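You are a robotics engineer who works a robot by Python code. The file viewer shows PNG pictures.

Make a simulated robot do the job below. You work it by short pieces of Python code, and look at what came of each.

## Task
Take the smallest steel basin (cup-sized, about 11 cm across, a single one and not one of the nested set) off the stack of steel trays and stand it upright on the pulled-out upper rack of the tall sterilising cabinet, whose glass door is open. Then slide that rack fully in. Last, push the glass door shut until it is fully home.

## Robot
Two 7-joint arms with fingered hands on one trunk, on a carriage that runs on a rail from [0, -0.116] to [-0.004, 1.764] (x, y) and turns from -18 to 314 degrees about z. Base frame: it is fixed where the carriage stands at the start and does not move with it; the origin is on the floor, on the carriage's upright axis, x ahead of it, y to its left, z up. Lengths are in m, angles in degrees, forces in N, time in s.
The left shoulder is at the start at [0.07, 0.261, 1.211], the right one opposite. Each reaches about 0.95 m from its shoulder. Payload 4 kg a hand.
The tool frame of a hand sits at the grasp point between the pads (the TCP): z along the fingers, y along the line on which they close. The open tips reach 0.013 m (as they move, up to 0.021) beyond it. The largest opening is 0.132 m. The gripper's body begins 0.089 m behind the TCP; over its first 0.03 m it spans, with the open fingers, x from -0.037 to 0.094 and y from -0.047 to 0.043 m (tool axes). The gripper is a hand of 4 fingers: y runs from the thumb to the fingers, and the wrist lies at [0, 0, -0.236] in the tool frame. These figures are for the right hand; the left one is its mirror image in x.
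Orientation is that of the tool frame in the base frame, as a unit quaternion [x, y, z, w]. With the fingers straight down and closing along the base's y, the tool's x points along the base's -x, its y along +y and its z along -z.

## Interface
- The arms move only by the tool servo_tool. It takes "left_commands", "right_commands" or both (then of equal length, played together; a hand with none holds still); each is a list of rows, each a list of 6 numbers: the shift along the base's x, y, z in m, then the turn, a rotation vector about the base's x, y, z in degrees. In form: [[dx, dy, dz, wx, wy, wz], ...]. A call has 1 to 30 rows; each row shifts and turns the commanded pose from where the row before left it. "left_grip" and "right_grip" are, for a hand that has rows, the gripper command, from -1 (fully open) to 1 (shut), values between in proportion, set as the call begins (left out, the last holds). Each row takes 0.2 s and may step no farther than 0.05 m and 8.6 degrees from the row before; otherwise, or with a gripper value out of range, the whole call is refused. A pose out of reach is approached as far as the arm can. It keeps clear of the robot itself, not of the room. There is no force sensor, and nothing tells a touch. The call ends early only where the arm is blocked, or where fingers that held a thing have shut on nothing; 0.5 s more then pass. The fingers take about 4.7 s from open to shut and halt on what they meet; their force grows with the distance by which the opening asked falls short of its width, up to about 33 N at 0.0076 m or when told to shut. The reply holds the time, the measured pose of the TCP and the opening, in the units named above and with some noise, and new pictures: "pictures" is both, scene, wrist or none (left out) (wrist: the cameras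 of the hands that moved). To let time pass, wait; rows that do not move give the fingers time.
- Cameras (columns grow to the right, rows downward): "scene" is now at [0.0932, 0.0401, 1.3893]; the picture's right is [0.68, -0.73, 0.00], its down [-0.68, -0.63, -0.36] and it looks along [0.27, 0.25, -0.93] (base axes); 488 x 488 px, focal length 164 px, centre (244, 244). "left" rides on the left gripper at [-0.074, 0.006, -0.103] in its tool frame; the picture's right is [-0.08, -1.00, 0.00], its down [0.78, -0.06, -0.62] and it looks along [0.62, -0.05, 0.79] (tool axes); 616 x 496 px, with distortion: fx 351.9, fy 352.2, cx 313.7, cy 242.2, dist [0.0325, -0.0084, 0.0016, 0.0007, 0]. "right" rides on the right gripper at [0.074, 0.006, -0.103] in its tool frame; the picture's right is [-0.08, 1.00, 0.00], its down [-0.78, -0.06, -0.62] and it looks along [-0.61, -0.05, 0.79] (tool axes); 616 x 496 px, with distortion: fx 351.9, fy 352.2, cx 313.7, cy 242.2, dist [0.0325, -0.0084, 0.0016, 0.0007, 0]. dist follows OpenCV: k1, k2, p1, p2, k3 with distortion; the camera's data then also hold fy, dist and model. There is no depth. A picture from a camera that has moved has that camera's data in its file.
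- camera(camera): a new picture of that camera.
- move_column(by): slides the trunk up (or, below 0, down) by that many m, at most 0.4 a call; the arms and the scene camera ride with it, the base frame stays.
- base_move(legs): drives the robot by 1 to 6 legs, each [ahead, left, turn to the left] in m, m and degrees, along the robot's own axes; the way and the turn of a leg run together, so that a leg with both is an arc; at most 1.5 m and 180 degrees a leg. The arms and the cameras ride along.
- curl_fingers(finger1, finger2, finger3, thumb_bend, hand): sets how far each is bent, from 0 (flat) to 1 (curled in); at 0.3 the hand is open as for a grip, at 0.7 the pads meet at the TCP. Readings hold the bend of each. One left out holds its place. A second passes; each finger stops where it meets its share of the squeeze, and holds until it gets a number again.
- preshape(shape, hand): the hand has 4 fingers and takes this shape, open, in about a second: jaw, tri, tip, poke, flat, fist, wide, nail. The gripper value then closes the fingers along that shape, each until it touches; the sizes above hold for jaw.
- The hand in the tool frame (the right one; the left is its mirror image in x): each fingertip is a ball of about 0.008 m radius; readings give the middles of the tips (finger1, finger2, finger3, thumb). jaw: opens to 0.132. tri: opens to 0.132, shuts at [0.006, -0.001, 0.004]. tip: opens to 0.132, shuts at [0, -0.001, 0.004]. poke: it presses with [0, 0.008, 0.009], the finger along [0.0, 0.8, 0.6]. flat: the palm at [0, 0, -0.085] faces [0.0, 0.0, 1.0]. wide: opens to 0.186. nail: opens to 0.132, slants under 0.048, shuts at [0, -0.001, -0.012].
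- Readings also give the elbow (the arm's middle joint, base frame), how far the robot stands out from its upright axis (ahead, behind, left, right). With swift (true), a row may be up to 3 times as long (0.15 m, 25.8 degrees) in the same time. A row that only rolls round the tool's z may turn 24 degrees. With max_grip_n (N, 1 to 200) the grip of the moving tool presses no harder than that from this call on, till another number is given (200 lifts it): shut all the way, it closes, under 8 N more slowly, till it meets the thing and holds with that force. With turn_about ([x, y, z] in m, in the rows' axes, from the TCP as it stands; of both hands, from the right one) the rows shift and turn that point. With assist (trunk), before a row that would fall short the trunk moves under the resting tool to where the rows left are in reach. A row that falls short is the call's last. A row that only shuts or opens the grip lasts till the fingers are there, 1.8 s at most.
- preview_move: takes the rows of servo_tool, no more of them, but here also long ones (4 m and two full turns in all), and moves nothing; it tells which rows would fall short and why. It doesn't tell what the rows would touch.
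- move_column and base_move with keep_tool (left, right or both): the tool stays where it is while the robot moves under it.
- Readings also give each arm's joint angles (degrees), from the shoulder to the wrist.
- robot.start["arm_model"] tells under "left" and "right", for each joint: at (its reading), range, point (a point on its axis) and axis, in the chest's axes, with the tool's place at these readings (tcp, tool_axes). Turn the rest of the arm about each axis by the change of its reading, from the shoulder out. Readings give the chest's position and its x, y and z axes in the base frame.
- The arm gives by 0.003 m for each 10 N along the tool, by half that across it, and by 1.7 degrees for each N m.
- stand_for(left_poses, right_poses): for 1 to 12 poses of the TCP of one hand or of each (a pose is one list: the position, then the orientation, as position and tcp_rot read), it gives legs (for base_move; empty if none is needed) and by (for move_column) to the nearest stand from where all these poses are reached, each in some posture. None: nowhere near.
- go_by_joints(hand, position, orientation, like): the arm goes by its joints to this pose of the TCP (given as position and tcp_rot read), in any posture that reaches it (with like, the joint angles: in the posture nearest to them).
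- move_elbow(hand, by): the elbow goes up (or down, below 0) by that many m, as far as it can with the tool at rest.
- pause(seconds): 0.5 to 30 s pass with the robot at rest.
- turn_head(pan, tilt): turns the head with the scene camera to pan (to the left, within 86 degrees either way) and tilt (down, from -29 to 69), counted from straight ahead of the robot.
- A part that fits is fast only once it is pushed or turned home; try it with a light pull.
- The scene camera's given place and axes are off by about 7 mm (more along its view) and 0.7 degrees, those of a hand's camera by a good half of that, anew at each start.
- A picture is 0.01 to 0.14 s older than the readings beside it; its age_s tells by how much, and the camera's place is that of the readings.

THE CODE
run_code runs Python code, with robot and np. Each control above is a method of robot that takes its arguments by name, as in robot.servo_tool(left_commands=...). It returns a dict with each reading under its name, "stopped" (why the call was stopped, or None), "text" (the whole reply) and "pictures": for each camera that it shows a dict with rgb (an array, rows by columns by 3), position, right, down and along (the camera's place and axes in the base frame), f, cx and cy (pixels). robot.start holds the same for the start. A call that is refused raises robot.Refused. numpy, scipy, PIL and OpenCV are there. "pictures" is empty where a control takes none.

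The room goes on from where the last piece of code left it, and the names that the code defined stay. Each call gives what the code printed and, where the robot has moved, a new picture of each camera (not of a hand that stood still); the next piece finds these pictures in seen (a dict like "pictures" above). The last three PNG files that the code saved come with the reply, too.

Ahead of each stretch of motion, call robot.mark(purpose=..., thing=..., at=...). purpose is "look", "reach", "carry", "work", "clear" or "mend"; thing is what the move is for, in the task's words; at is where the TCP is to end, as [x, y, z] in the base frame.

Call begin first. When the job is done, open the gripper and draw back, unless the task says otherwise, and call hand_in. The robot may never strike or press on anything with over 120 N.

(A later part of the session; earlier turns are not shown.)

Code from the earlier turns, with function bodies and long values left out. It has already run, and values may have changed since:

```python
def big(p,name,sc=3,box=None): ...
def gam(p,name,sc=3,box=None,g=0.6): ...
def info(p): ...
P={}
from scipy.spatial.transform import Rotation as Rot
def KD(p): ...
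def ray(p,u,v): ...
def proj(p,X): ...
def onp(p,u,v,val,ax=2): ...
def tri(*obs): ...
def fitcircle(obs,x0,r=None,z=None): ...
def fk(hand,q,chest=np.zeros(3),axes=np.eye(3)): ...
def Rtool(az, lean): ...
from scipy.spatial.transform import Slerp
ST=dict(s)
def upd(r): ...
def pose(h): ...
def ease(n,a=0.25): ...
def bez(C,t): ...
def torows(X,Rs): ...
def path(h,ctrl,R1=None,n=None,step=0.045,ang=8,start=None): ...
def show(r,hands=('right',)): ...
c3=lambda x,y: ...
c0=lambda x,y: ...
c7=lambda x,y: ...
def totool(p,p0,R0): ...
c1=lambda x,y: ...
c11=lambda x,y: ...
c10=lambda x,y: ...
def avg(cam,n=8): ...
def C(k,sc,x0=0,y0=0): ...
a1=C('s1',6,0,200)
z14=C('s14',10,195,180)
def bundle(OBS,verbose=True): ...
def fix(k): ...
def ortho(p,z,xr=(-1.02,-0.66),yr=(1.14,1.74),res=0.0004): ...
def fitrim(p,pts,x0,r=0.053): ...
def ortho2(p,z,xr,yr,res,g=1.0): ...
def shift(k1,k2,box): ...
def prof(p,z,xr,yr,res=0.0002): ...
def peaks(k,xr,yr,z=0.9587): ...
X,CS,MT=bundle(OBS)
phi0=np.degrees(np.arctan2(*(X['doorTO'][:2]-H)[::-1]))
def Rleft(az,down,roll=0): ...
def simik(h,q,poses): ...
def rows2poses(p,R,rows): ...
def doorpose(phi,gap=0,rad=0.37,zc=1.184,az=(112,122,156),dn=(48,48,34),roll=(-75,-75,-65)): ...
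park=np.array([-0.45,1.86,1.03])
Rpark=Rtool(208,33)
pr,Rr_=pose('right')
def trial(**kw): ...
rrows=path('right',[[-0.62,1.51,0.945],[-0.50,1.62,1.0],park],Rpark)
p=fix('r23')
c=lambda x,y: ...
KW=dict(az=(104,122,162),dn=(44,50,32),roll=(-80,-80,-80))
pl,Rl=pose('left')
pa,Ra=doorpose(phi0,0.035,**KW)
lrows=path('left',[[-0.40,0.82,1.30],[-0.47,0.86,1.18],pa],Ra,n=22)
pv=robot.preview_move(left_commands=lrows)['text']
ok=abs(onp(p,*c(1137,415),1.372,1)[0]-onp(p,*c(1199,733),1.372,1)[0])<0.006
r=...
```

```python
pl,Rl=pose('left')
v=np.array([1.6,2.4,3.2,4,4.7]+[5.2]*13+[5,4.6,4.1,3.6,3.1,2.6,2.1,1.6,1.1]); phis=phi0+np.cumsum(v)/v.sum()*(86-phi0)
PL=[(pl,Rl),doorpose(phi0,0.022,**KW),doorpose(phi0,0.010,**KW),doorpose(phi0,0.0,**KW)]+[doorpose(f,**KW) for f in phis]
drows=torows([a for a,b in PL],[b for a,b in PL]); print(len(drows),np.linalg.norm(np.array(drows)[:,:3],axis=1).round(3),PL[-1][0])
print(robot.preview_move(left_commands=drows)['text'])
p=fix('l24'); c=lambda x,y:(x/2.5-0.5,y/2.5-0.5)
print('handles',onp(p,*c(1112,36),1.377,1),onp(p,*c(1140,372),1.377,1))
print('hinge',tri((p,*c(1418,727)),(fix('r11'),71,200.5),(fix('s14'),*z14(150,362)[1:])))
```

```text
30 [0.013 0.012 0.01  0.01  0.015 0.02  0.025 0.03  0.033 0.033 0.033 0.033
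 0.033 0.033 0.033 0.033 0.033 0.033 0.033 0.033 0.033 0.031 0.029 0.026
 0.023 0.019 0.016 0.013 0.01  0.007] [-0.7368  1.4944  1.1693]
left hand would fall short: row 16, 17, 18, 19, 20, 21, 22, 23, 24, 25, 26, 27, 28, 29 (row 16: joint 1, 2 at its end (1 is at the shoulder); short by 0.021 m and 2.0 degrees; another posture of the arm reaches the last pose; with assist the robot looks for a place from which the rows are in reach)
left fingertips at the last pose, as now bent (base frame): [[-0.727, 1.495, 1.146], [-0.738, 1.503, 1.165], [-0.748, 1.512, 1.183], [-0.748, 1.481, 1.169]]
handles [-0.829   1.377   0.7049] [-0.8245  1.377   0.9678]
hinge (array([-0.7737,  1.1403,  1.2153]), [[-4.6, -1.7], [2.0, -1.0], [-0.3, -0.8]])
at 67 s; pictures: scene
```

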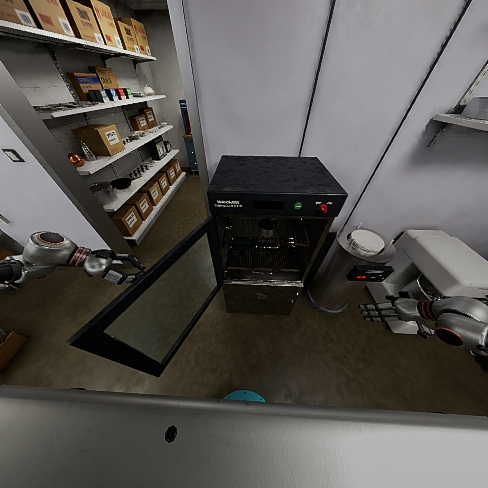

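```python
chest=np.array(ST['chest position']); axes=np.array(ST['chest axes']); q0=np.array(ST['left_joint angles'])
print('fk check',fk('left',q0,chest,axes)[0],pl)
pg,Rg2=doorpose(phi0,0.022,**KW); a=np.radians(phi0); n=np.array([np.sin(a),-np.cos(a),0])
for seed in([20,82,-50,98,-20,55,-30],[15,76,-42,98,-15,58,-35],[10,70,-35,98,-10,60,-35],[40,86,-72,98,-22,53,-28]):
    q1=simik('left',seed,[(pg,Rg2)])[0]; q=q1[0]
    dev=np.array([fk('left',q0+(q-q0)*t,chest,axes)[0]-(pl+(pg-pl)*t) for t in np.linspace(0,1,21)])
    print('q',q.round(1),'elbow',q1[1][3].round(3),'max dev',np.abs(dev).max(0).round(3),'toward door',(dev@-n).max().round(3))
    sol=simik('left',q,PL[2:]+[doorpose(90,**KW)])
    for i in(5,9,12,15,18,22,29): print('    ',i,sol[i][0].round(),sol[i][1][3].round(2),round(sol[i][2],4))
for az in((84,100,162),(88,112,162),(104,135,165)):
  for dn in((44,50,32),(34,42,30)):
    k=dict(KW,az=az,dn=dn); T=[doorpose(phi0,0.0,**k)]+[doorpose(f,**k) for f in phis]
    S=Slerp([0,1],Rot.concatenate([Rl,T[0][1]])); T=[(pl+(T[0][0]-pl)*t,S(t)) for t in(0,1/3,2/3)]+T
    print(az,dn,robot.preview_move(left_commands=torows([a for a,b in T],[b for a,b in T]))['text'][:60].split('\n')[0])
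```

```text
fk check [-0.47    0.9334  1.172 ] [-0.4691  0.9315  1.1719]
q [ 25.7  88.9 -50.9  99.  -43.   55.5 -12.3] elbow [-0.109  0.708  1.43 ] max dev [0.006 0.014 0.003] toward door 0.001
     5 [ 26.  89. -50. 115. -58.  45.   9.] [-0.11  0.71  1.43] 0.0
     9 [ 37.  71. -50. 128. -95.  53.  58.] [-0.18  0.74  1.35] 0.0
     12 [  46.   50.  -54.  128. -114.   66.   83.] [-0.27  0.81  1.28] 0.0
     15 [  50.   33.  -57.  121. -128.   74.   97.] [-0.34  0.9   1.25] 0.0
     18 [  52.   19.  -58.  108. -139.   74.  104.] [-0.37  0.98  1.24] 0.0
     22 [  55.    6.  -57.   88. -154.   68.  110.] [-0.39  1.07  1.25] 0.0
     29 [  65.   -4.  -65.   62. -164.   56.  129.] [-0.41  1.14  1.3 ] 0.0061
q [ 15.6  88.7 -40.4  98.9 -43.4  55.8 -11.9] elbow [-0.108  0.708  1.428] max dev [0.005 0.011 0.003] toward door 0.001
     5 [ 16.  89. -40. 115. -58.  45.   9.] [-0.11  0.71  1.43] 0.0001
     9 [ 31.  68. -42. 128. -96.  57.  57.] [-0.18  0.74  1.33] 0.0
     12 [  40.   48.  -47.  128. -115.   70.   81.] [-0.27  0.82  1.26] 0.0
     15 [  45.   31.  -52.  121. -129.   77.   93.] [-0.33  0.91  1.23] 0.0
     18 [  48.   18.  -54.  108. -141.   77.  100.] [-0.36  0.99  1.22] 0.0
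     22 [  51.    5.  -53.   89. -156.   70.  106.] [-0.38  1.08  1.23] 0.0
     29 [  65.   -4.  -65.   62. -164.   56.  129.] [-0.41  1.14  1.3 ] 0.0061
q [  2.6  87.8 -26.4  98.7 -44.7  56.6 -11. ] elbow [-0.107  0.709  1.423] max dev [0.004 0.008 0.003] toward door 0.001
     5 [  2.  88. -26. 115. -59.  46.  10.] [-0.11  0.71  1.42] 0.0001
     9 [ 24.  65. -33. 128. -97.  61.  57.] [-0.17  0.75  1.3 ] 0.0
     12 [  35.   45.  -41.  128. -116.   74.   79.] [-0.26  0.83  1.24] 0.0
     15 [  41.   28.  -47.  121. -130.   80.   90.] [-0.32  0.92  1.21] 0.0
     18 [  45.   16.  -49.  108. -143.   79.   96.] [-0.35  1.    1.2 ] 0.0
     22 [  48.    3.  -49.   89. -158.   71.  103.] [-0.37  1.09  1.22] 0.0
     29 [  65.   -4.  -65.   62. -164.   56.  129.] [-0.41  1.14  1.3 ] 0.0061
q [ 45.1  89.2 -70.7  99.1 -42.4  55.1 -12.6] elbow [-0.11   0.708  1.432] max dev [0.007 0.018 0.003] toward door 0.001
     5 [ 46.  89. -70. 115. -57.  45.   8.] [-0.11  0.71  1.43] 0.0
     9 [ 53.  73. -69. 128. -93.  47.  59.] [-0.19  0.73  1.38] 0.0
     12 [  59.   54.  -69.  128. -113.   58.   88.] [-0.29  0.8   1.33] 0.0
     15 [  61.   36.  -70.  120. -125.   66.  104.] [-0.36  0.89  1.3 ] 0.0
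     18 [  62.   22.  -69.  107. -135.   68.  112.] [-0.4   0.97  1.29] 0.0
     22 [  63.    9.  -68.   87. -148.   64.  119.] [-0.41  1.05  1.29] 0.0
     29 [  65.   -4.  -67.   62. -164.   55.  130.] [-0.42  1.13  1.31] 0.0015
(84, 100, 162) (44, 50, 32) left hand would fall short: row 16, 17, 18, 19, 20, 21, 22, 
(84, 100, 162) (34, 42, 30) left hand would fall short: row 14, 15, 16, 17, 18, 19, 20, 
(88, 112, 162) (44, 50, 32) left hand would fall short: row 16, 17, 18, 19, 20, 21, 22, 
(88, 112, 162) (34, 42, 30) left hand would fall short: row 13, 14, 15, 16, 17, 18, 19, 
(104, 135, 165) (44, 50, 32) left hand would fall short: row 15, 16, 17, 18, 19, 20, 21, 
(104, 135, 165) (34, 42, 30) left hand would fall short: row 15, 16, 17, 18, 19, 20, 21,
at 67 s; pictures: scene
```

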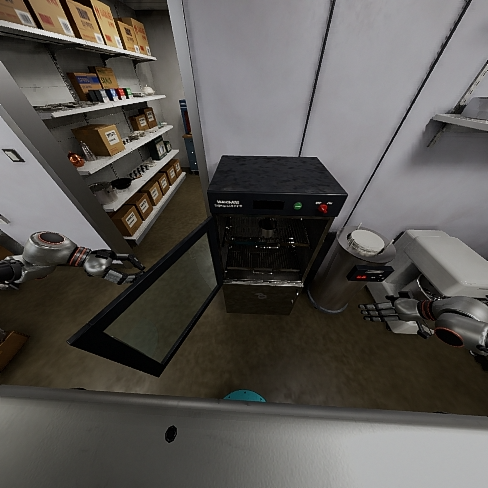

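```python
KW=dict(az=(98,116,155),dn=(44,50,36),roll=(-80,-80,-80))
pg,Rg2=doorpose(phi0,0.022,**KW)
q,pts,e=simik('left',[30,84,-52,98,-48,57,-8],[(pg,Rg2)])[0]
dev=np.array([fk('left',q0+(q-q0)*t,chest,axes)[0]-(pl+(pg-pl)*t) for t in np.linspace(0,1,21)]); print(q.round(1),pts[3],np.abs(dev).max(0),(dev@-n).max())
sol=simik('left',q,[doorpose(phi0,0.01,**KW)]+[doorpose(f,**KW) for f in np.r_[phi0,phis,90]]); print(sol[-1][0].round(),sol[-1][2],doorpose.info)
if q[1]<87.5 and (dev@-n).max()<0.012:
    robot.mark(purpose='reach',thing='glass door',at=pg.tolist())
    r=robot.go_by_joints(hand='left',position=pg.tolist(),orientation=Rg2.as_quat().tolist(),like=q.tolist()); show(r,('left',))
    pl,Rl=pose('left')
    PL=[(pl,Rl),doorpose(phi0,0.016,**KW),doorpose(phi0,0.008,**KW),doorpose(phi0,0.0,**KW)]+[doorpose(f,**KW) for f in phis]
    drows=torows([a for a,b in PL],[b for a,b in PL]); print(robot.preview_move(left_commands=drows)['text'])
```

```text
[ 30.1  85.2 -51.6  94.9 -46.2  63.2 -13.9] [-0.1224  0.7114  1.411 ] [0.0082 0.018  0.0038] 0.0013685007312206625
[  62.   -4.  -57.   60. -158.   54.  111.] 1.7140246565045848e-05 (array([0.023, 0.008, 0.005]), np.float64(0.04), np.float64(1.184))
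stopped: None t 69.7
  left position [-0.4642, 0.9431, 1.1726]
  left tcp_rot [0.662, 0.64, 0.229, -0.315]
  left opening 0.0001
  left bend [0.72, 0.7, 0.72, 0.7]
  left fingertips [[-0.0227, 0.0013, 0.0049], [0.0007, 0.0069, 0.0066], [0.0233, 0.0015, 0.005], [-0.0003, -0.0084, 0.0032]]
  left joint angles [28.7, 84.7, -49.9, 94.9, -46.9, 63.2, -13.3]
  left elbow [-0.1232, 0.7105, 1.4101]
  robot x, y, heading [-0.0048, 1.3387, 179.5]
  chest position [-0.0047, 1.3384, 1.4501]
  stands out [0.511, 0.219, 1.666, 0.702]
every row is in reach
left fingertips at the last pose, as now bent (base frame): [[-0.731, 1.487, 1.149], [-0.739, 1.501, 1.165], [-0.751, 1.508, 1.185], [-0.745, 1.489, 1.169]]
at 70 s; pictures: scene, left
```

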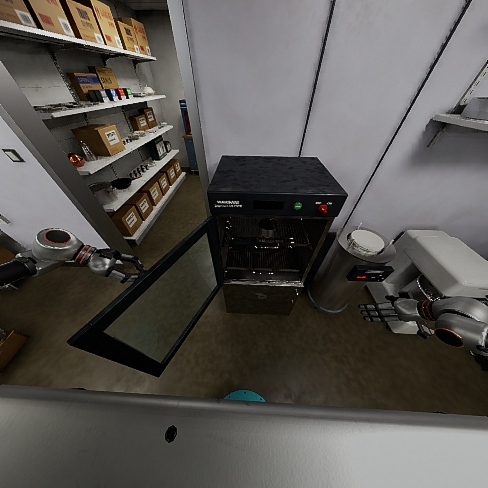

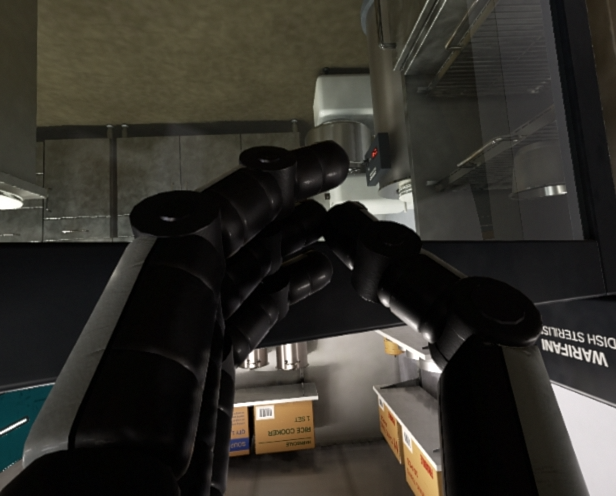

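```python
robot.mark(purpose='work',thing='glass door',at=doorpose(89,**KW)[0].tolist())
r=robot.servo_tool(left_commands=drows); show(r,('left',)); lc=PL[-1][0]; print('commanded',lc)
P['l25']=avg('left',2); P['s25']=avg('scene',2); P['r25']=avg('right',3)
gam(P['l25'],'a.png',2,None,0.55); gam(P['s25'],'b.png',8,(180,170,350,330),0.55); gam(P['r25'],'c.png',2.5,None,0.55)
```

```text
stopped: None t 76.2
  left position [-0.7389, 1.494, 1.1709]
  left tcp_rot [0.305, 0.845, 0.072, -0.434]
  left opening 0.0001
  left bend [0.72, 0.7, 0.72, 0.7]
  left fingertips [[-0.0239, 0.0021, 0.0046], [0.0007, 0.0069, 0.0066], [0.0233, 0.0015, 0.005], [-0.0003, -0.0084, 0.0032]]
  left joint angles [60.1, -1.5, -56.6, 65.8, -154.8, 56.4, 107.5]
  left elbow [-0.4021, 1.1153, 1.2806]
  robot x, y, heading [-0.0048, 1.3387, 179.5]
  chest position [-0.0047, 1.3385, 1.4502]
  stands out [0.761, 0.219, 1.666, 0.703]
commanded [-0.7381  1.4929  1.1703]
left noise 0.8514173998044966 [0. 0. 0.]
scene noise 0.39706998006808203 [0. 0. 0.]
right noise 3.477279803437869 [0. 0. 0.]
at 76 s; pictures: scene, left, a.png, b.png, c.png
```

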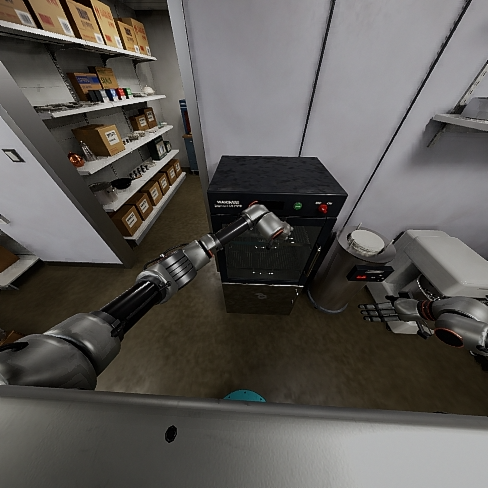

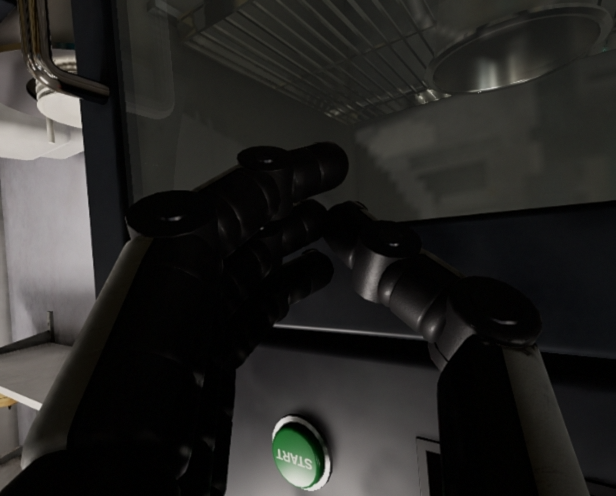

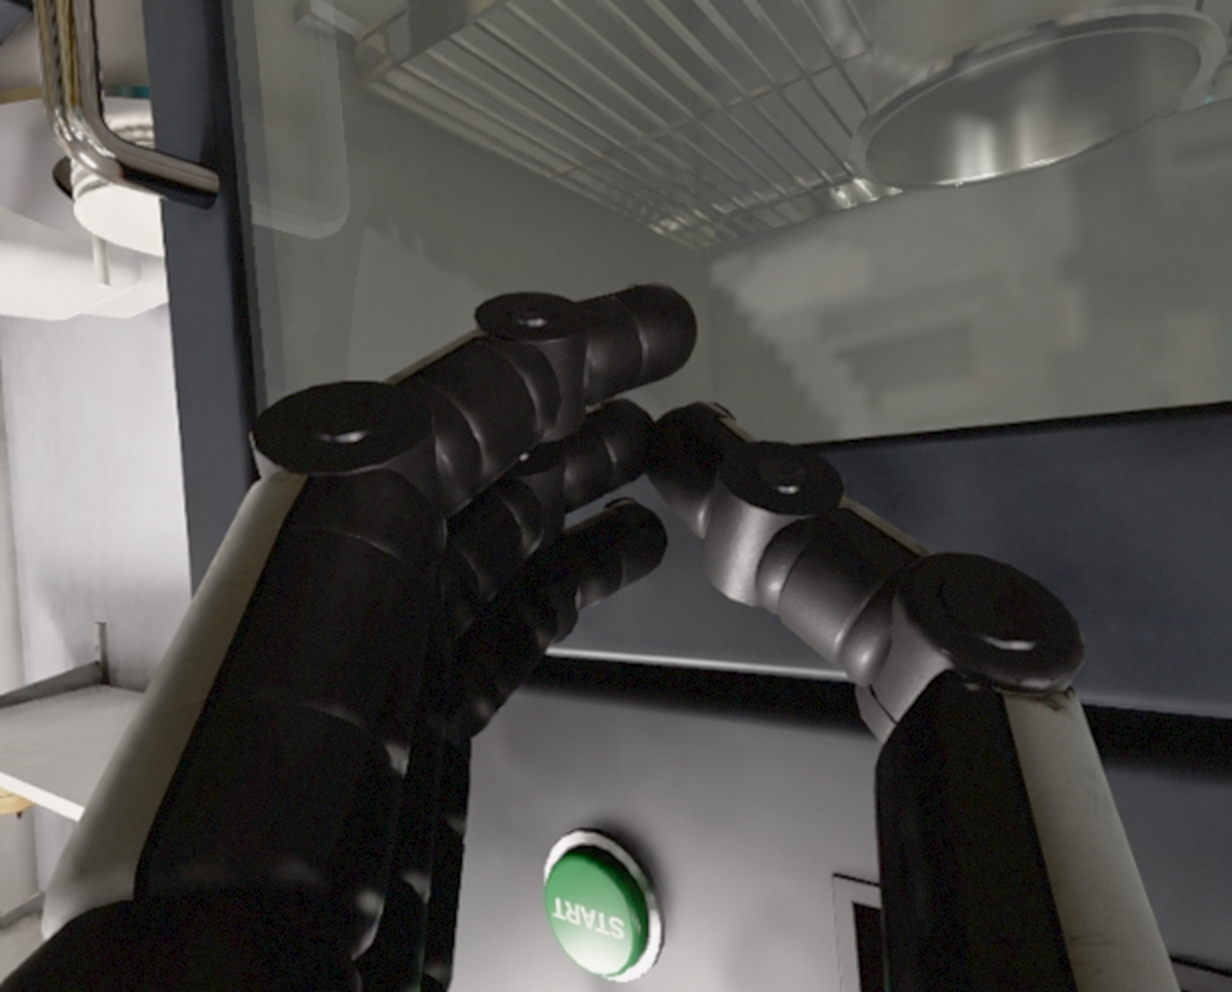

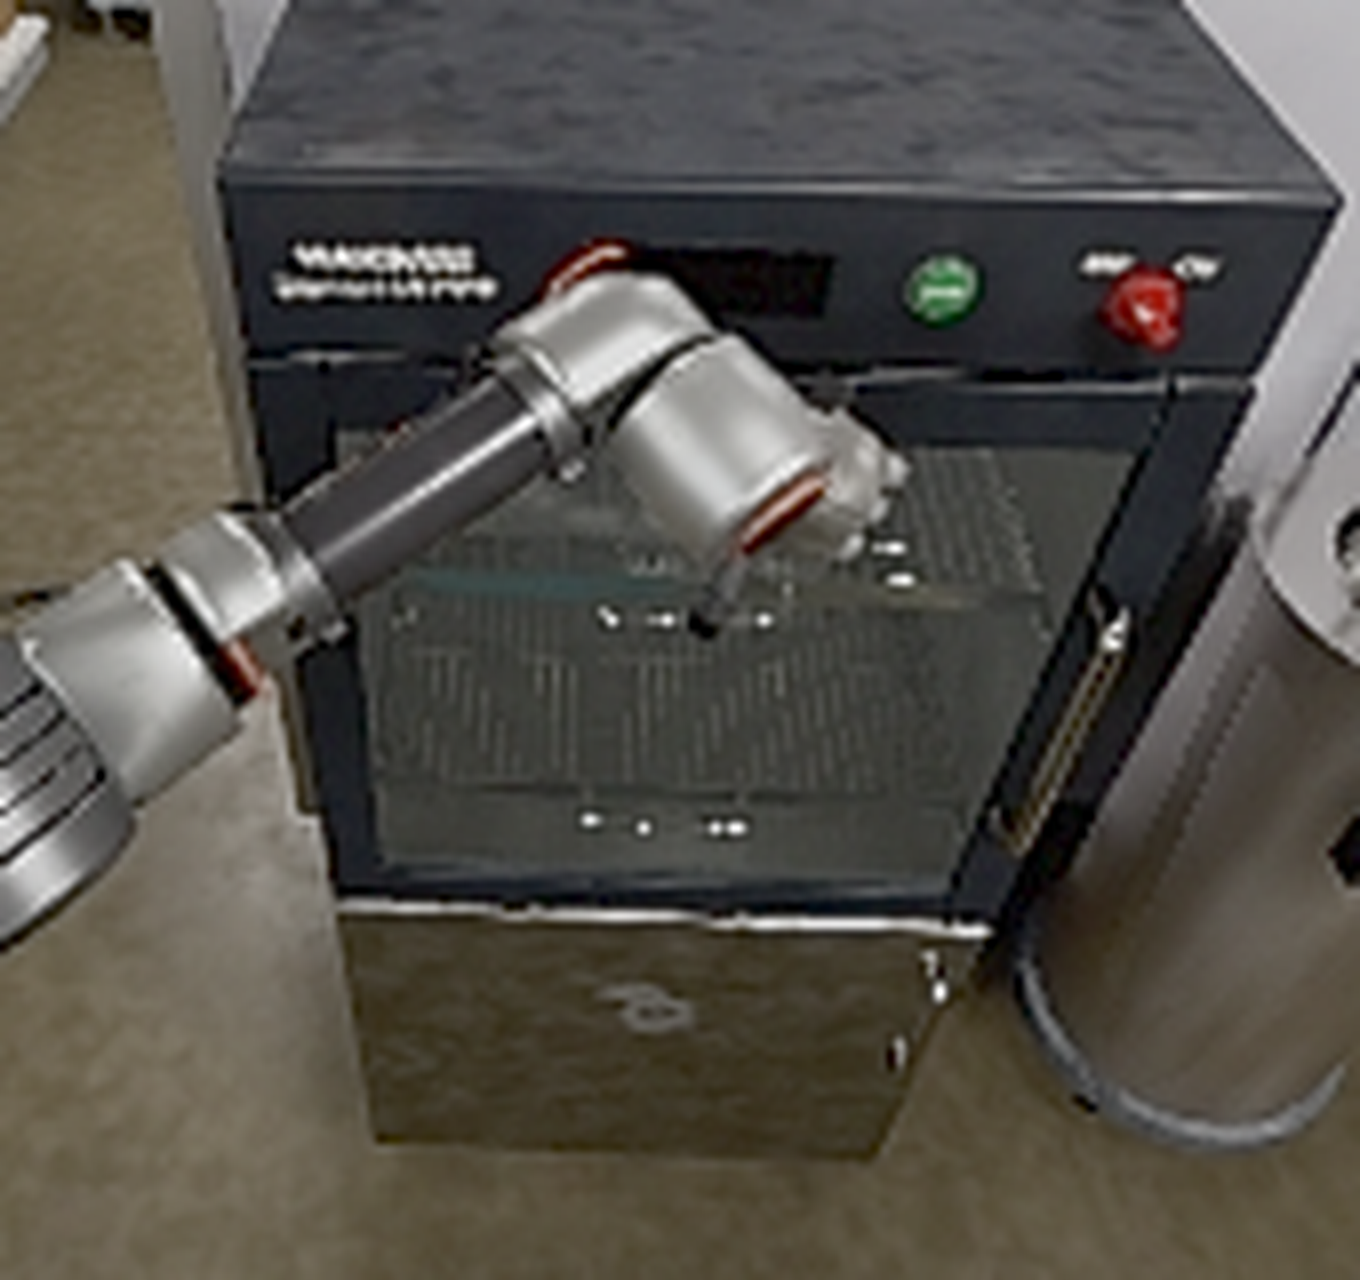

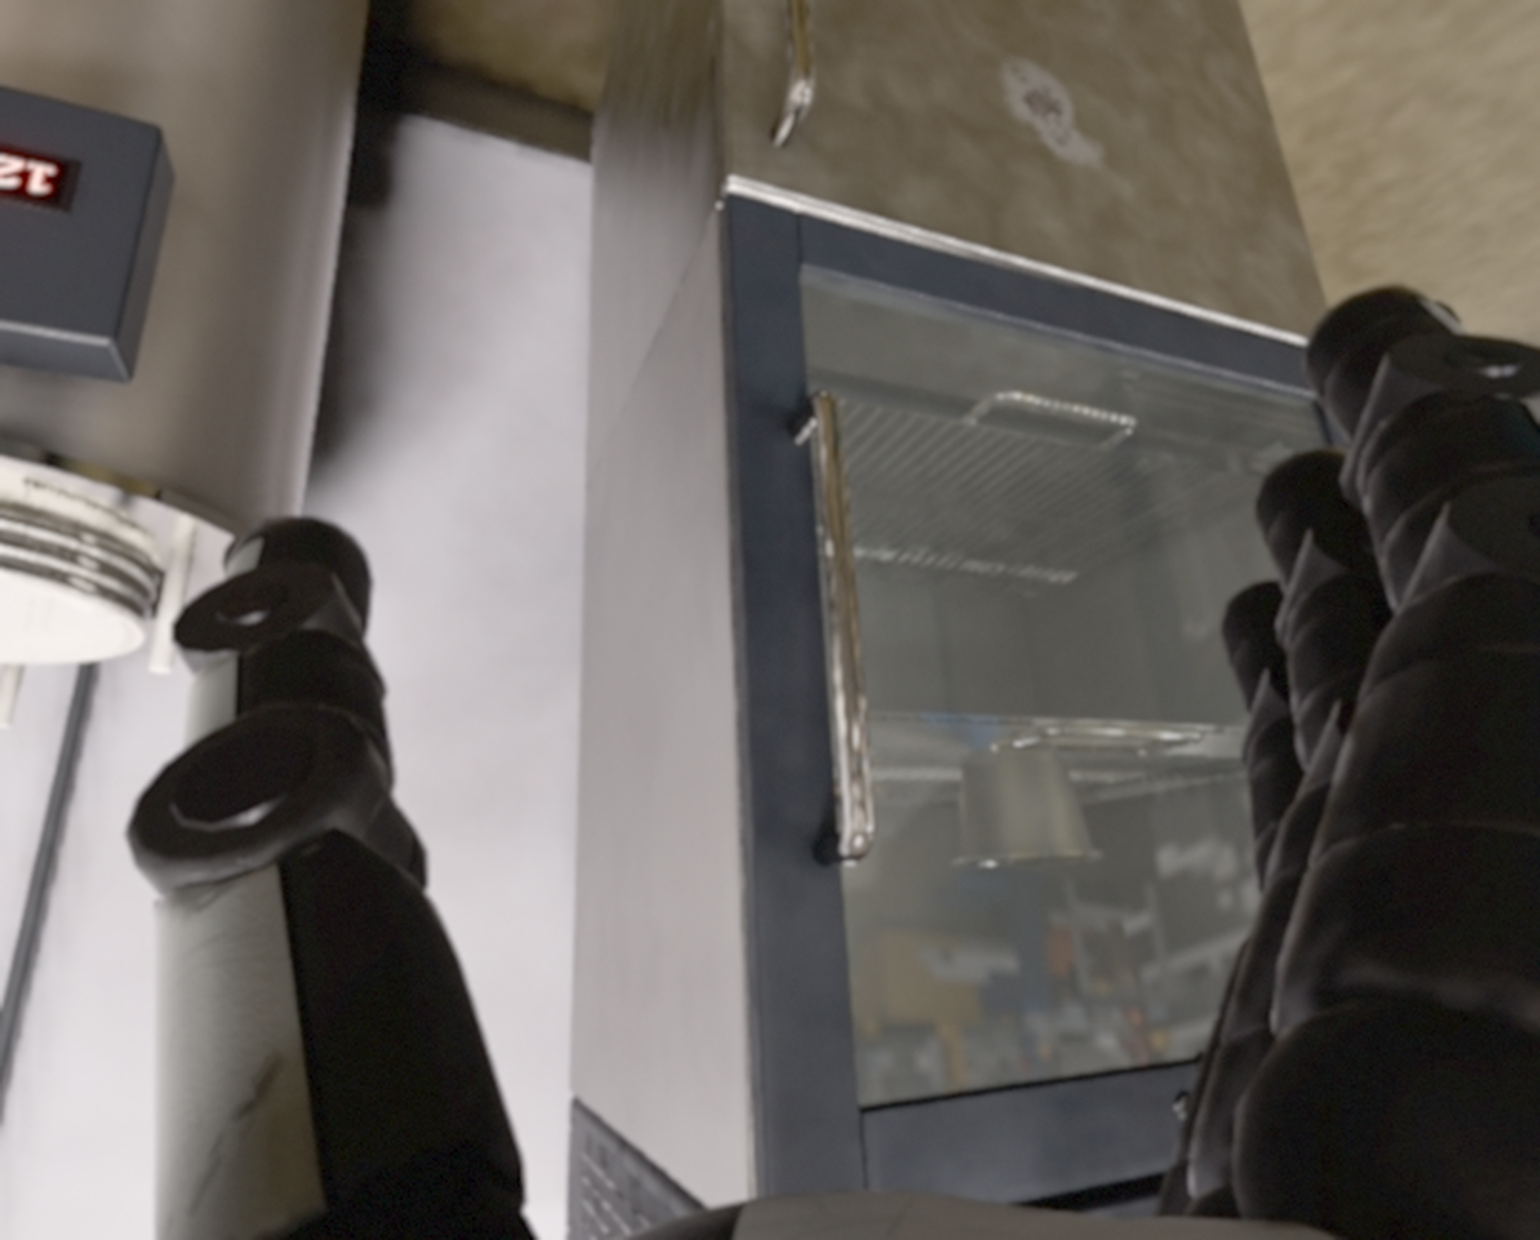

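```python
p=fix('l25'); c=lambda x,y:(x/2-0.5,y/2-0.5); p24=fix('l24'); c2=lambda x,y:(x/2.5-0.5,y/2.5-0.5)
def onplane(p,u,v,pt,n):
    o,d=ray(p,u,v); return o+d*((pt-o)@n)/(d@n)
a=np.radians(-24.3); n=np.array([np.sin(a),-np.cos(a),0])
print('rail z when open',[onplane(p24,*c2(*q),X['doorTO'],n)[2].round(4) for q in[(830,611),(750,838),(100,604),(50,958)]])
for x in(-0.76,-0.77,-0.78,-0.79): print(x,'rail bottom',onp(p,*c(900,440),x,0)[2].round(4),'top',onp(p,*c(700,668),x,0)[2].round(4),'free edge y',onp(p,*c(172,340),x-0.003,0)[1].round(4))
print('button',tri((p,*c(595,912)),(fix('s25'),180+943/8-.5,170+290/8-.5),(p24,*c2(1022,797)),(fix('s1'),*a1(797,145)[1:])))
print('handle root',tri((p,*c(212,190)),(fix('r25'),*c2(826,850)),(fix('s25'),180+1095/8-.5,170+595/8-.5)))
print('glass corner',tri((fix('r25'),*c2(861,1108)),(fix('s25'),180+1139/8-.5,170+455/8-.5)))
pl,Rl=pose('left'); print('tip front',(pl+Rl.apply(ST['left_fingertips'][2]))-[0.008,0,0])
gam(P['r25'],'c.png',12,(260,40,360,130),0.6)
```

```text
rail z when open [np.float64(1.1678), np.float64(1.2185), np.float64(1.1668), np.float64(1.218)]
-0.76 rail bottom 1.1702 top 1.2137 free edge y 1.712
-0.77 rail bottom 1.1698 top 1.2167 free edge y 1.7335
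-0.78 rail bottom 1.1695 top 1.2198 free edge y 1.7549
-0.79 rail bottom 1.1692 top 1.2228 free edge y 1.7764
button (array([-0.7759,  1.5394,  1.2827]), [[3.0, -3.1], [-0.5, -1.1], [-0.6, -2.2], [0.6, -0.3]])
handle root (array([-0.7753,  1.6986,  1.0474]), [[-0.4, -2.2], [0.1, 0.6], [0.1, -0.1]])
glass corner (array([-0.7767,  1.6879,  1.1658]), [[0.0, -0.1], [0.0, -0.0]])
tip front [-0.7597  1.5077  1.1857]
at 76 s; pictures: c.png
```

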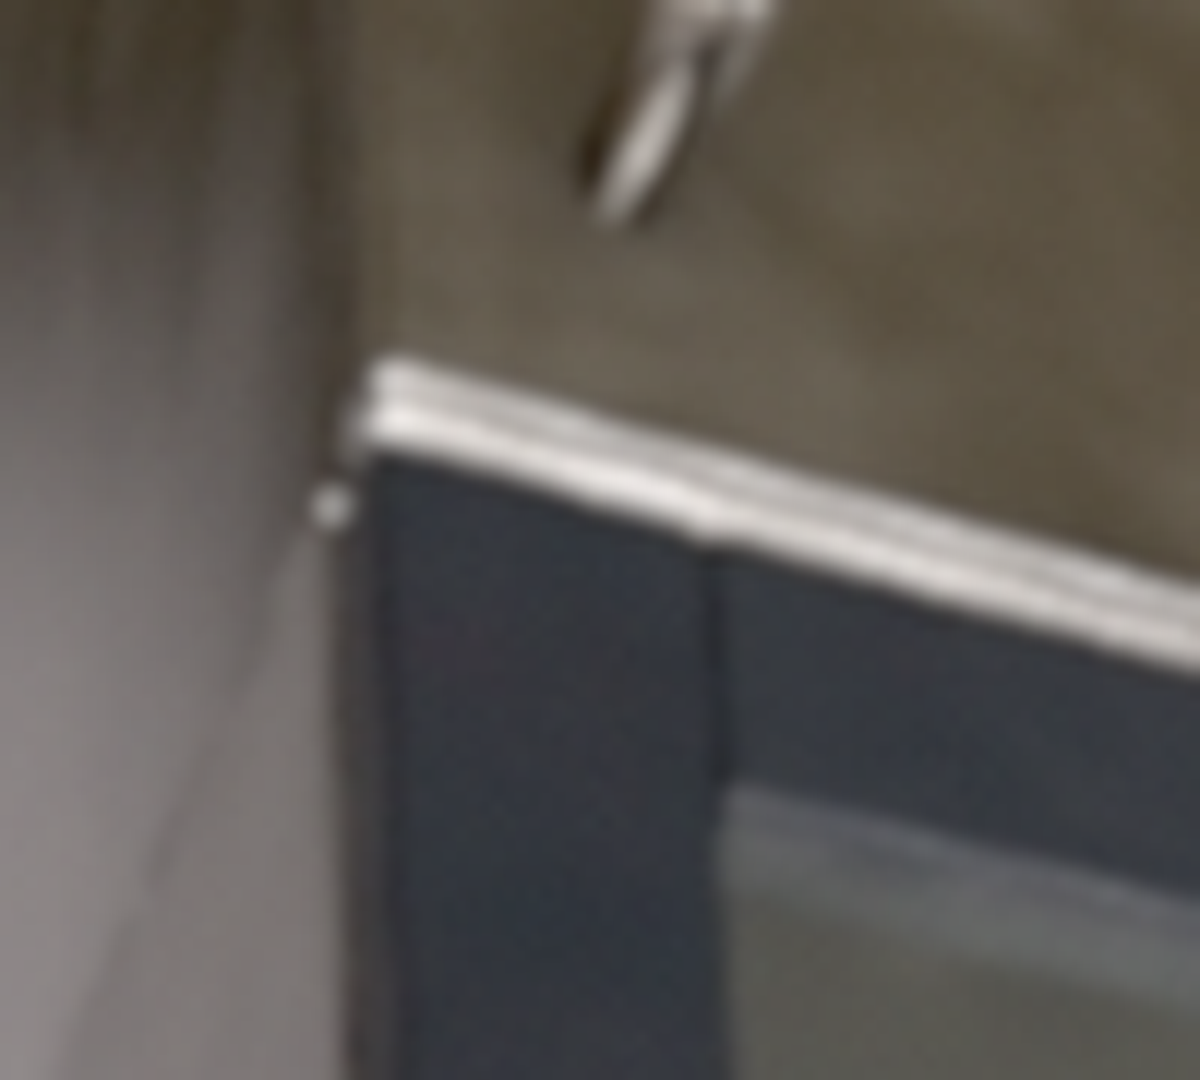

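```python
rows=[[-d,0,0,0,0,0] for d in(0.004,0.005,0.004,0.003,0.002,0.001)]
lc=lc+np.array(rows)[:,:3].sum(0)
robot.mark(purpose='work',thing='glass door',at=lc.tolist())
r=robot.servo_tool(left_commands=rows); show(r,('left',)); print('commanded',lc)
P['l26']=avg('left',2); P['s26']=avg('scene',2); P['r26']=avg('right',5)
print('door handle',shift('r25','r26',(315,150,360,355)),'lower door handle',shift('r25','r26',(295,5,450,70)))
print('scene door handle',shift('s25','s26',(300,240,325,280)),'header',shift('s25','s26',(285,195,340,214)))
gam(P['l26'],'a.png',2,None,0.55)
```

```text
stopped: None t 77.6
  left position [-0.7553, 1.4938, 1.1707]
  left tcp_rot [0.305, 0.844, 0.073, -0.435]
  left opening 0.0001
  left bend [0.73, 0.71, 0.72, 0.7]
  left fingertips [[-0.0226, -0.0012, 0.0056], [0.0004, 0.0049, 0.0061], [0.0223, 0.0032, 0.0043], [-0.0003, -0.0084, 0.003]]
  left joint angles [61.2, -2.7, -55.8, 60.8, -153.3, 53.6, 104.8]
  left elbow [-0.4109, 1.1227, 1.2865]
  robot x, y, heading [-0.0048, 1.3387, 179.5]
  chest position [-0.0027, 1.3392, 1.4509]
  stands out [0.776, 0.219, 1.666, 0.702]
commanded [-0.7571  1.4929  1.1703]
left noise 0.44275415444770283 [0. 0. 0.]
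scene noise 0.39749759249305744 [0. 0. 0.]
right noise 2.6651686912172026 [0. 0. 0.]
door handle (array([-0.79, -0.57], dtype=float32), 0.994) lower door handle (array([-0.38, -0.4 ], dtype=float32), 0.868)
scene door handle (array([-0.08,  0.01], dtype=float32), 0.99) header (array([-0.09,  0.05], dtype=float32), 0.997)
at 78 s; pictures: scene, left, a.png
```

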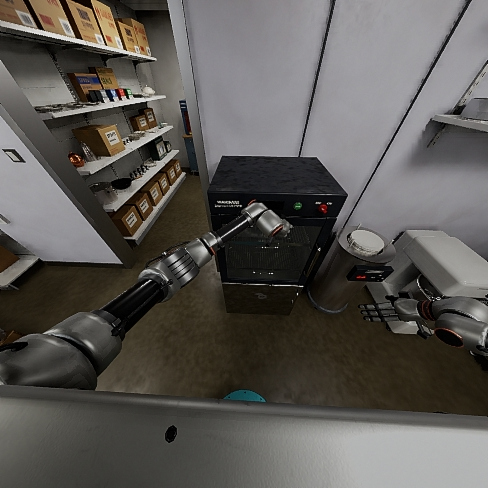

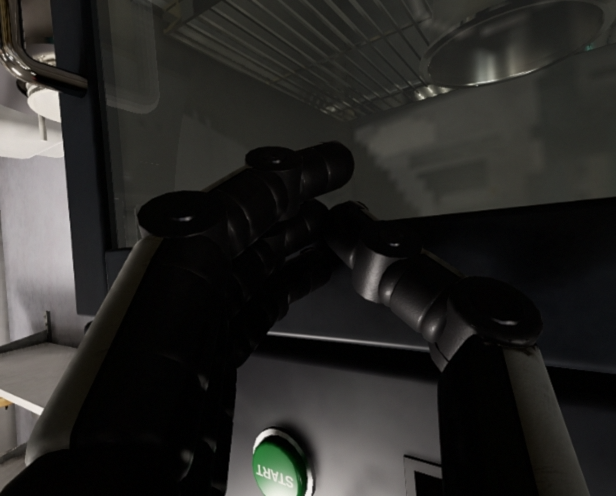

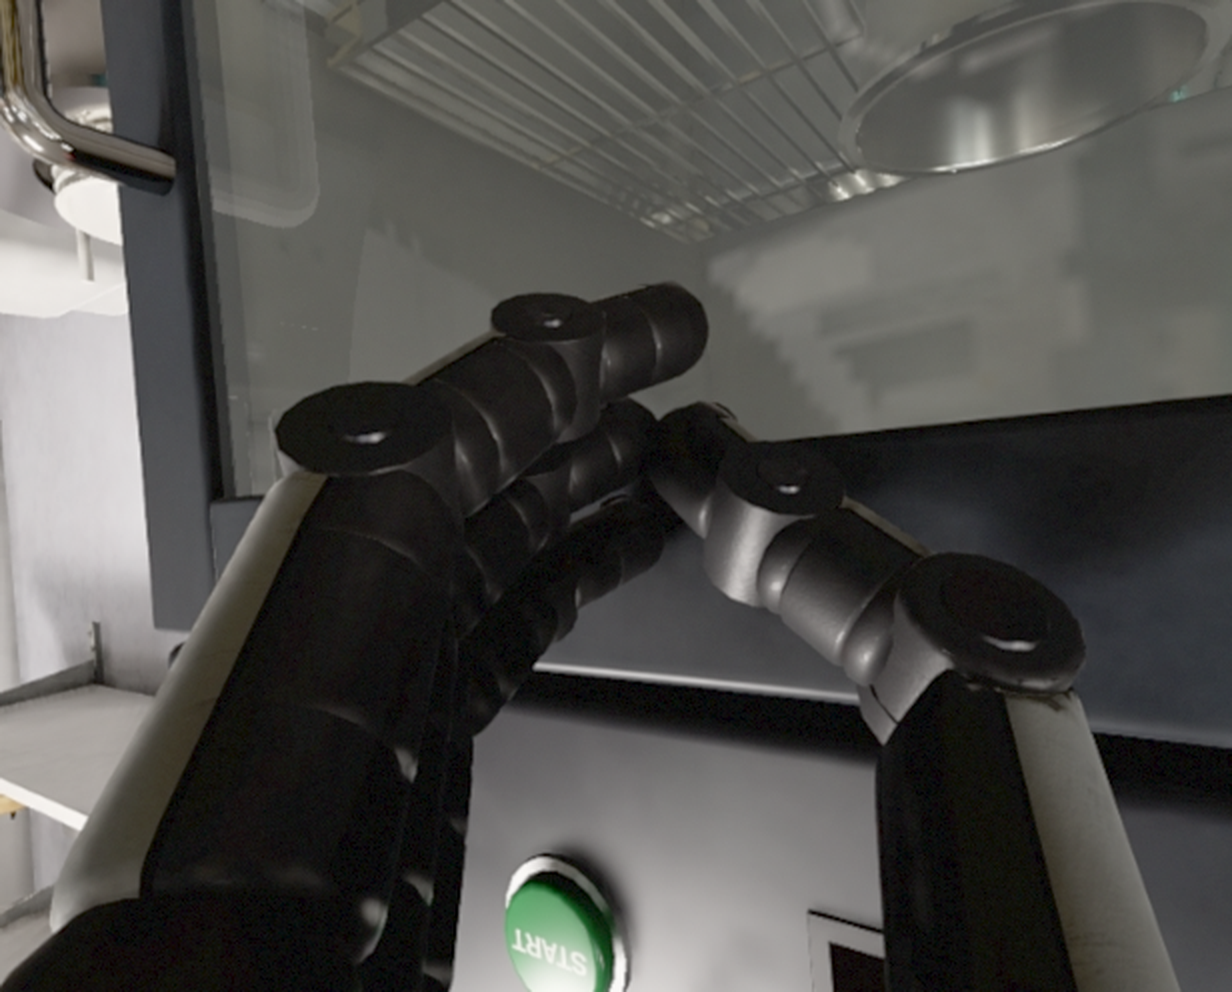

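```python
end=np.array([-0.54,1.30,1.15]); pl,Rl=pose('left')
rows=path('left',[[-0.64,1.47,1.18],end],Rleft(150,48,-80),n=14); rows[0][0]-=0.005; rows[5][0]+=0.005
rows[0][0]+=0.01; rows[5][0]-=0.01
pv=robot.preview_move(left_commands=rows)['text']; print(pv,np.array(rows)[:,0])
if pv.startswith('every row'):
    robot.mark(purpose='clear',thing='glass door',at=end.tolist())
    r=robot.servo_tool(left_commands=rows,left_grip=-1); show(r,('left',))
    if r['left_opening']<0.125: r=robot.pause(seconds=1.5); show(r,('left',))
    P['s27']=avg('scene',3); P['r27']=avg('right',5)
    print('door handle',shift('r26','r27',(315,150,360,355)),'lower door handle',shift('r26','r27',(295,5,450,70)),'basin+rack',shift('r26','r27',(375,280,490,350)))
    gam(P['s27'],'b.png',8,(180,170,350,330),0.55); gam(P['r27'],'c.png',2,None,0.55)
```

```text
every row is in reach
left fingertips at the last pose, as now bent (base frame): [[-0.533, 1.29, 1.131], [-0.543, 1.306, 1.144], [-0.556, 1.316, 1.16], [-0.55, 1.294, 1.148]] [0.0124 0.0145 0.021  0.0231 0.0217 0.0153 0.0189 0.0177 0.0166 0.0156
 0.0147 0.0121 0.0078 0.0039]
stopped: None t 80.7
  left position [-0.5418, 1.3003, 1.1498]
  left tcp_rot [0.318, 0.877, 0.062, -0.354]
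  left opening 0.1315
  left bend [0.3, 0.3, 0.3, 0.3]
  left fingertips [[-0.0229, 0.0736, 0.006], [0.0006, 0.0747, 0.0058], [0.024, 0.0743, 0.0066], [0.0, -0.0756, 0.0042]]
  left joint angles [47.2, 31.7, -56.1, 119.5, -145.8, 79.6, 118.5]
  left elbow [-0.332, 0.907, 1.2382]
  robot x, y, heading [-0.0048, 1.3387, 179.5]
  chest position [-0.0034, 1.3394, 1.4518]
  stands out [0.602, 0.219, 1.667, 0.702]
scene noise 0.5335235717560488 [0. 0. 0.]
right noise 3.9875340046833574 [0. 0. 0.]
door handle (array([0.42, 0.1 ], dtype=float32), 0.954) lower door handle (array([0.18, 0.03], dtype=float32), 0.983) basin+rack (array([0.55, 0.19], dtype=float32), 0.944)
at 81 s; pictures: scene, left, b.png, c.png
```

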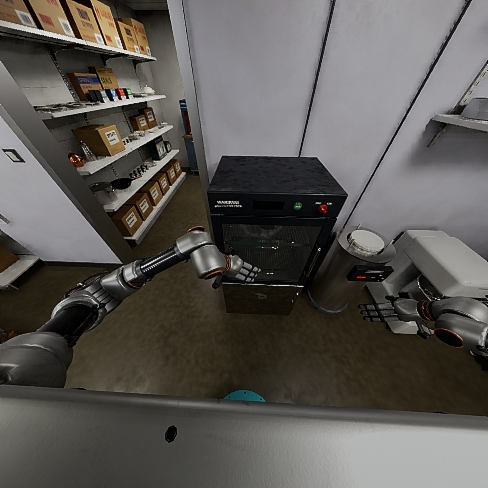

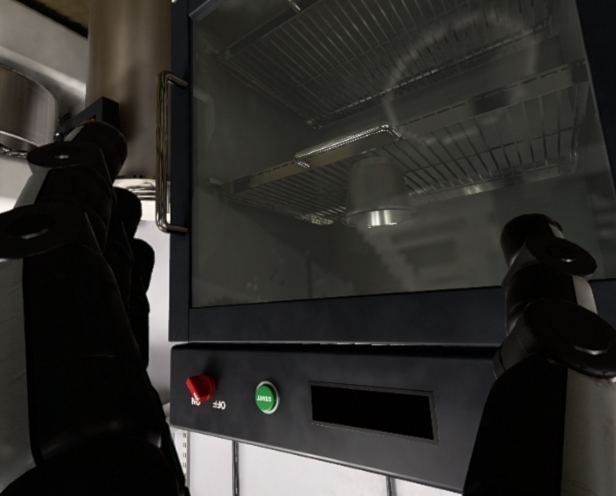

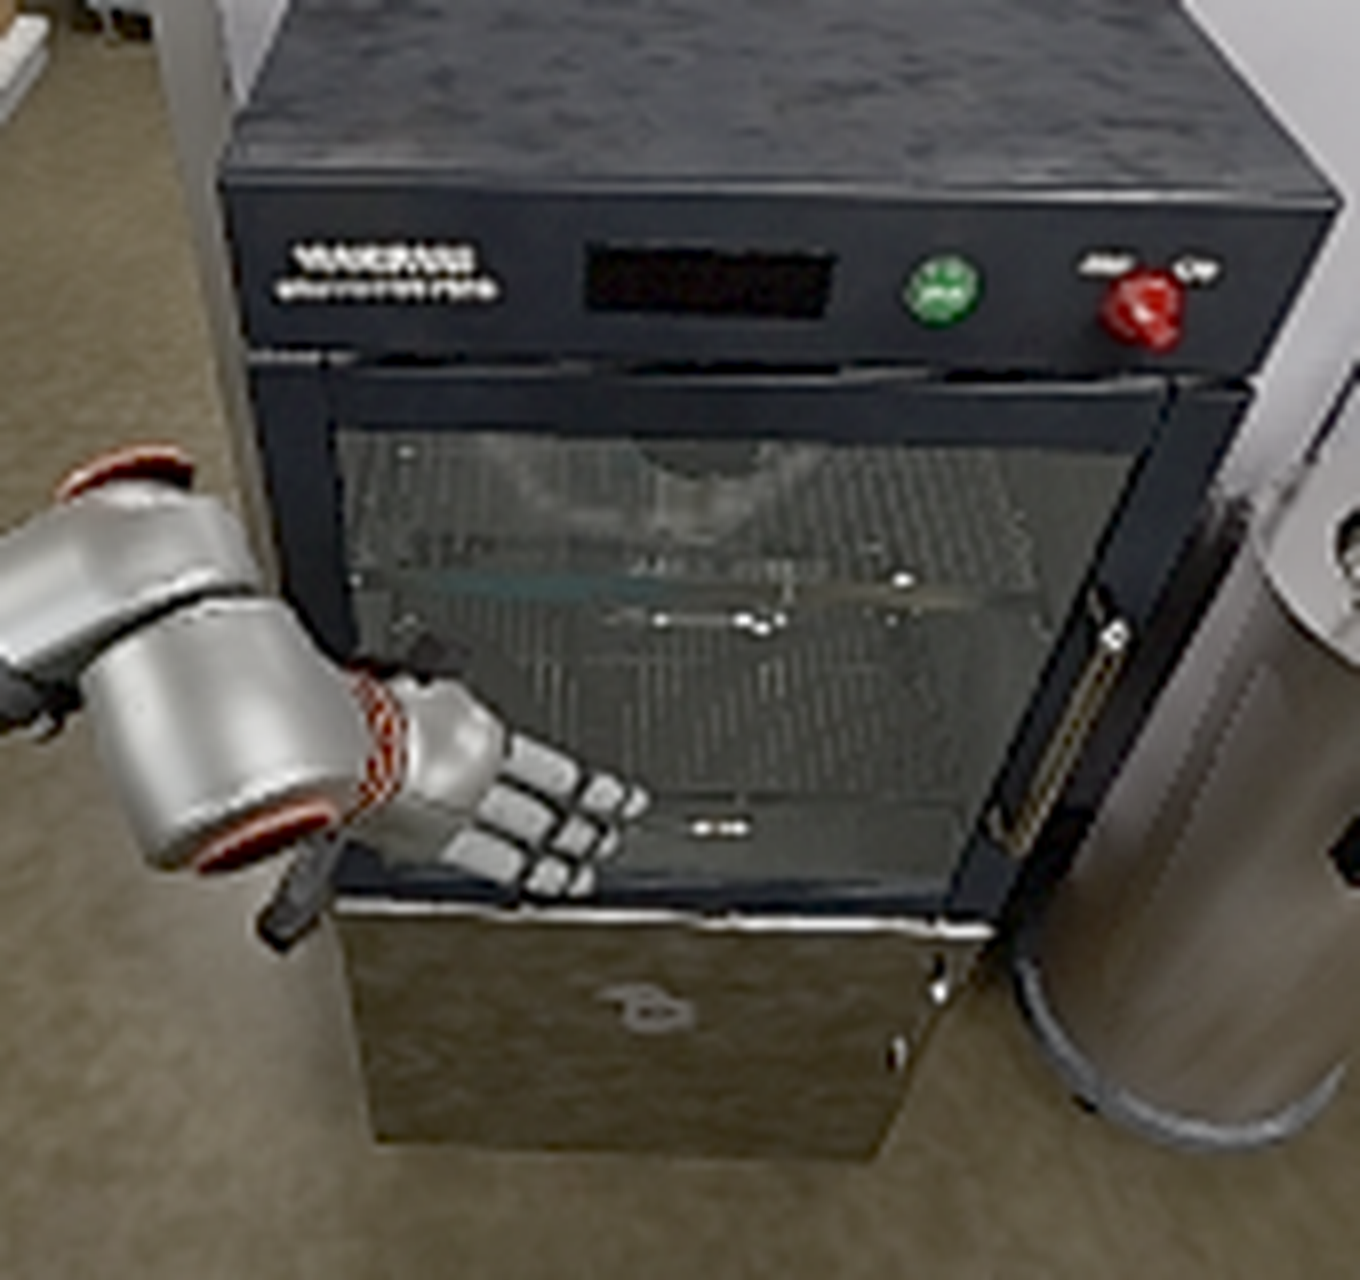

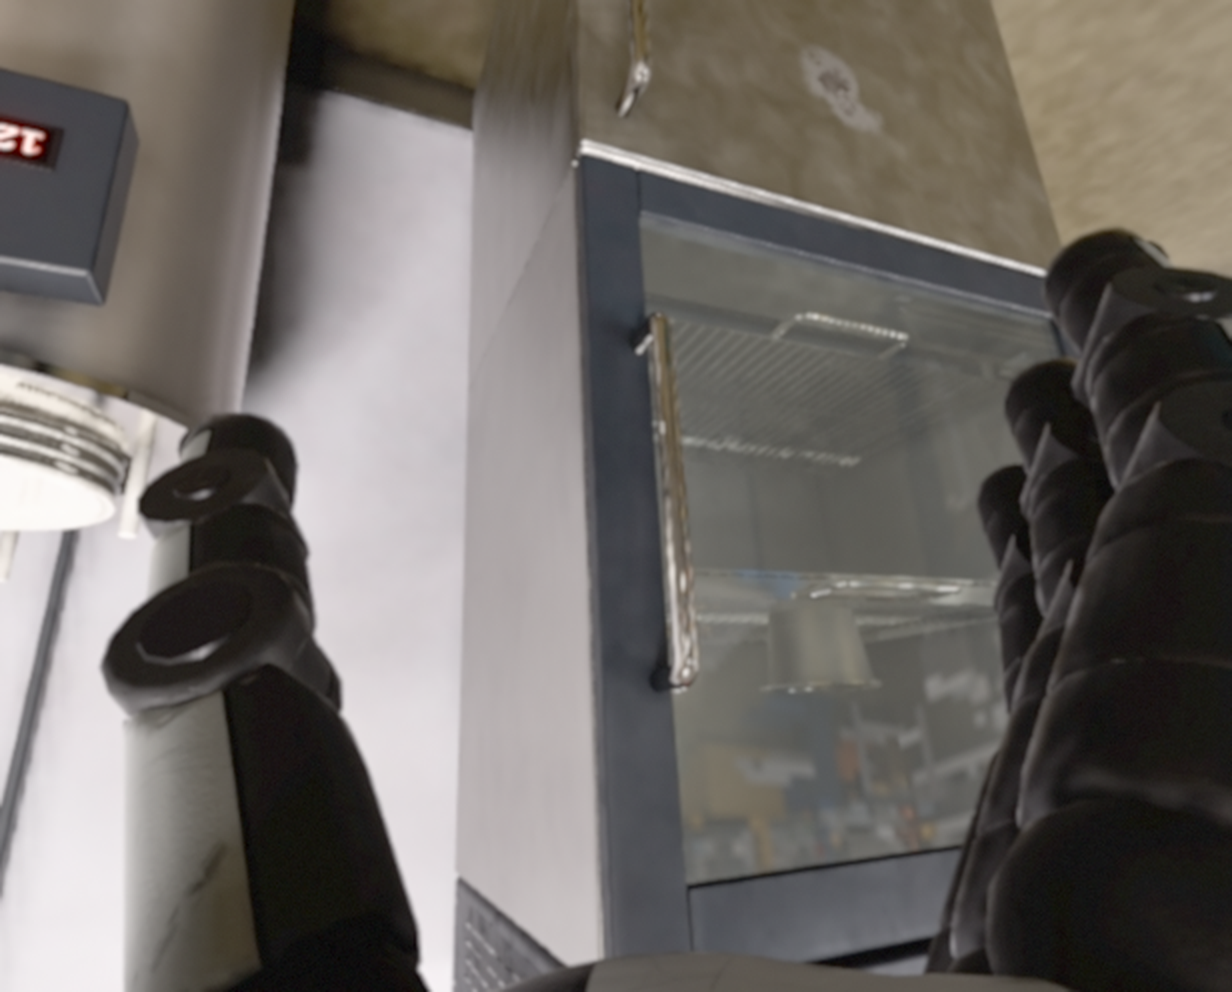

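Request:
hand_in()

```text
Handed in.
```

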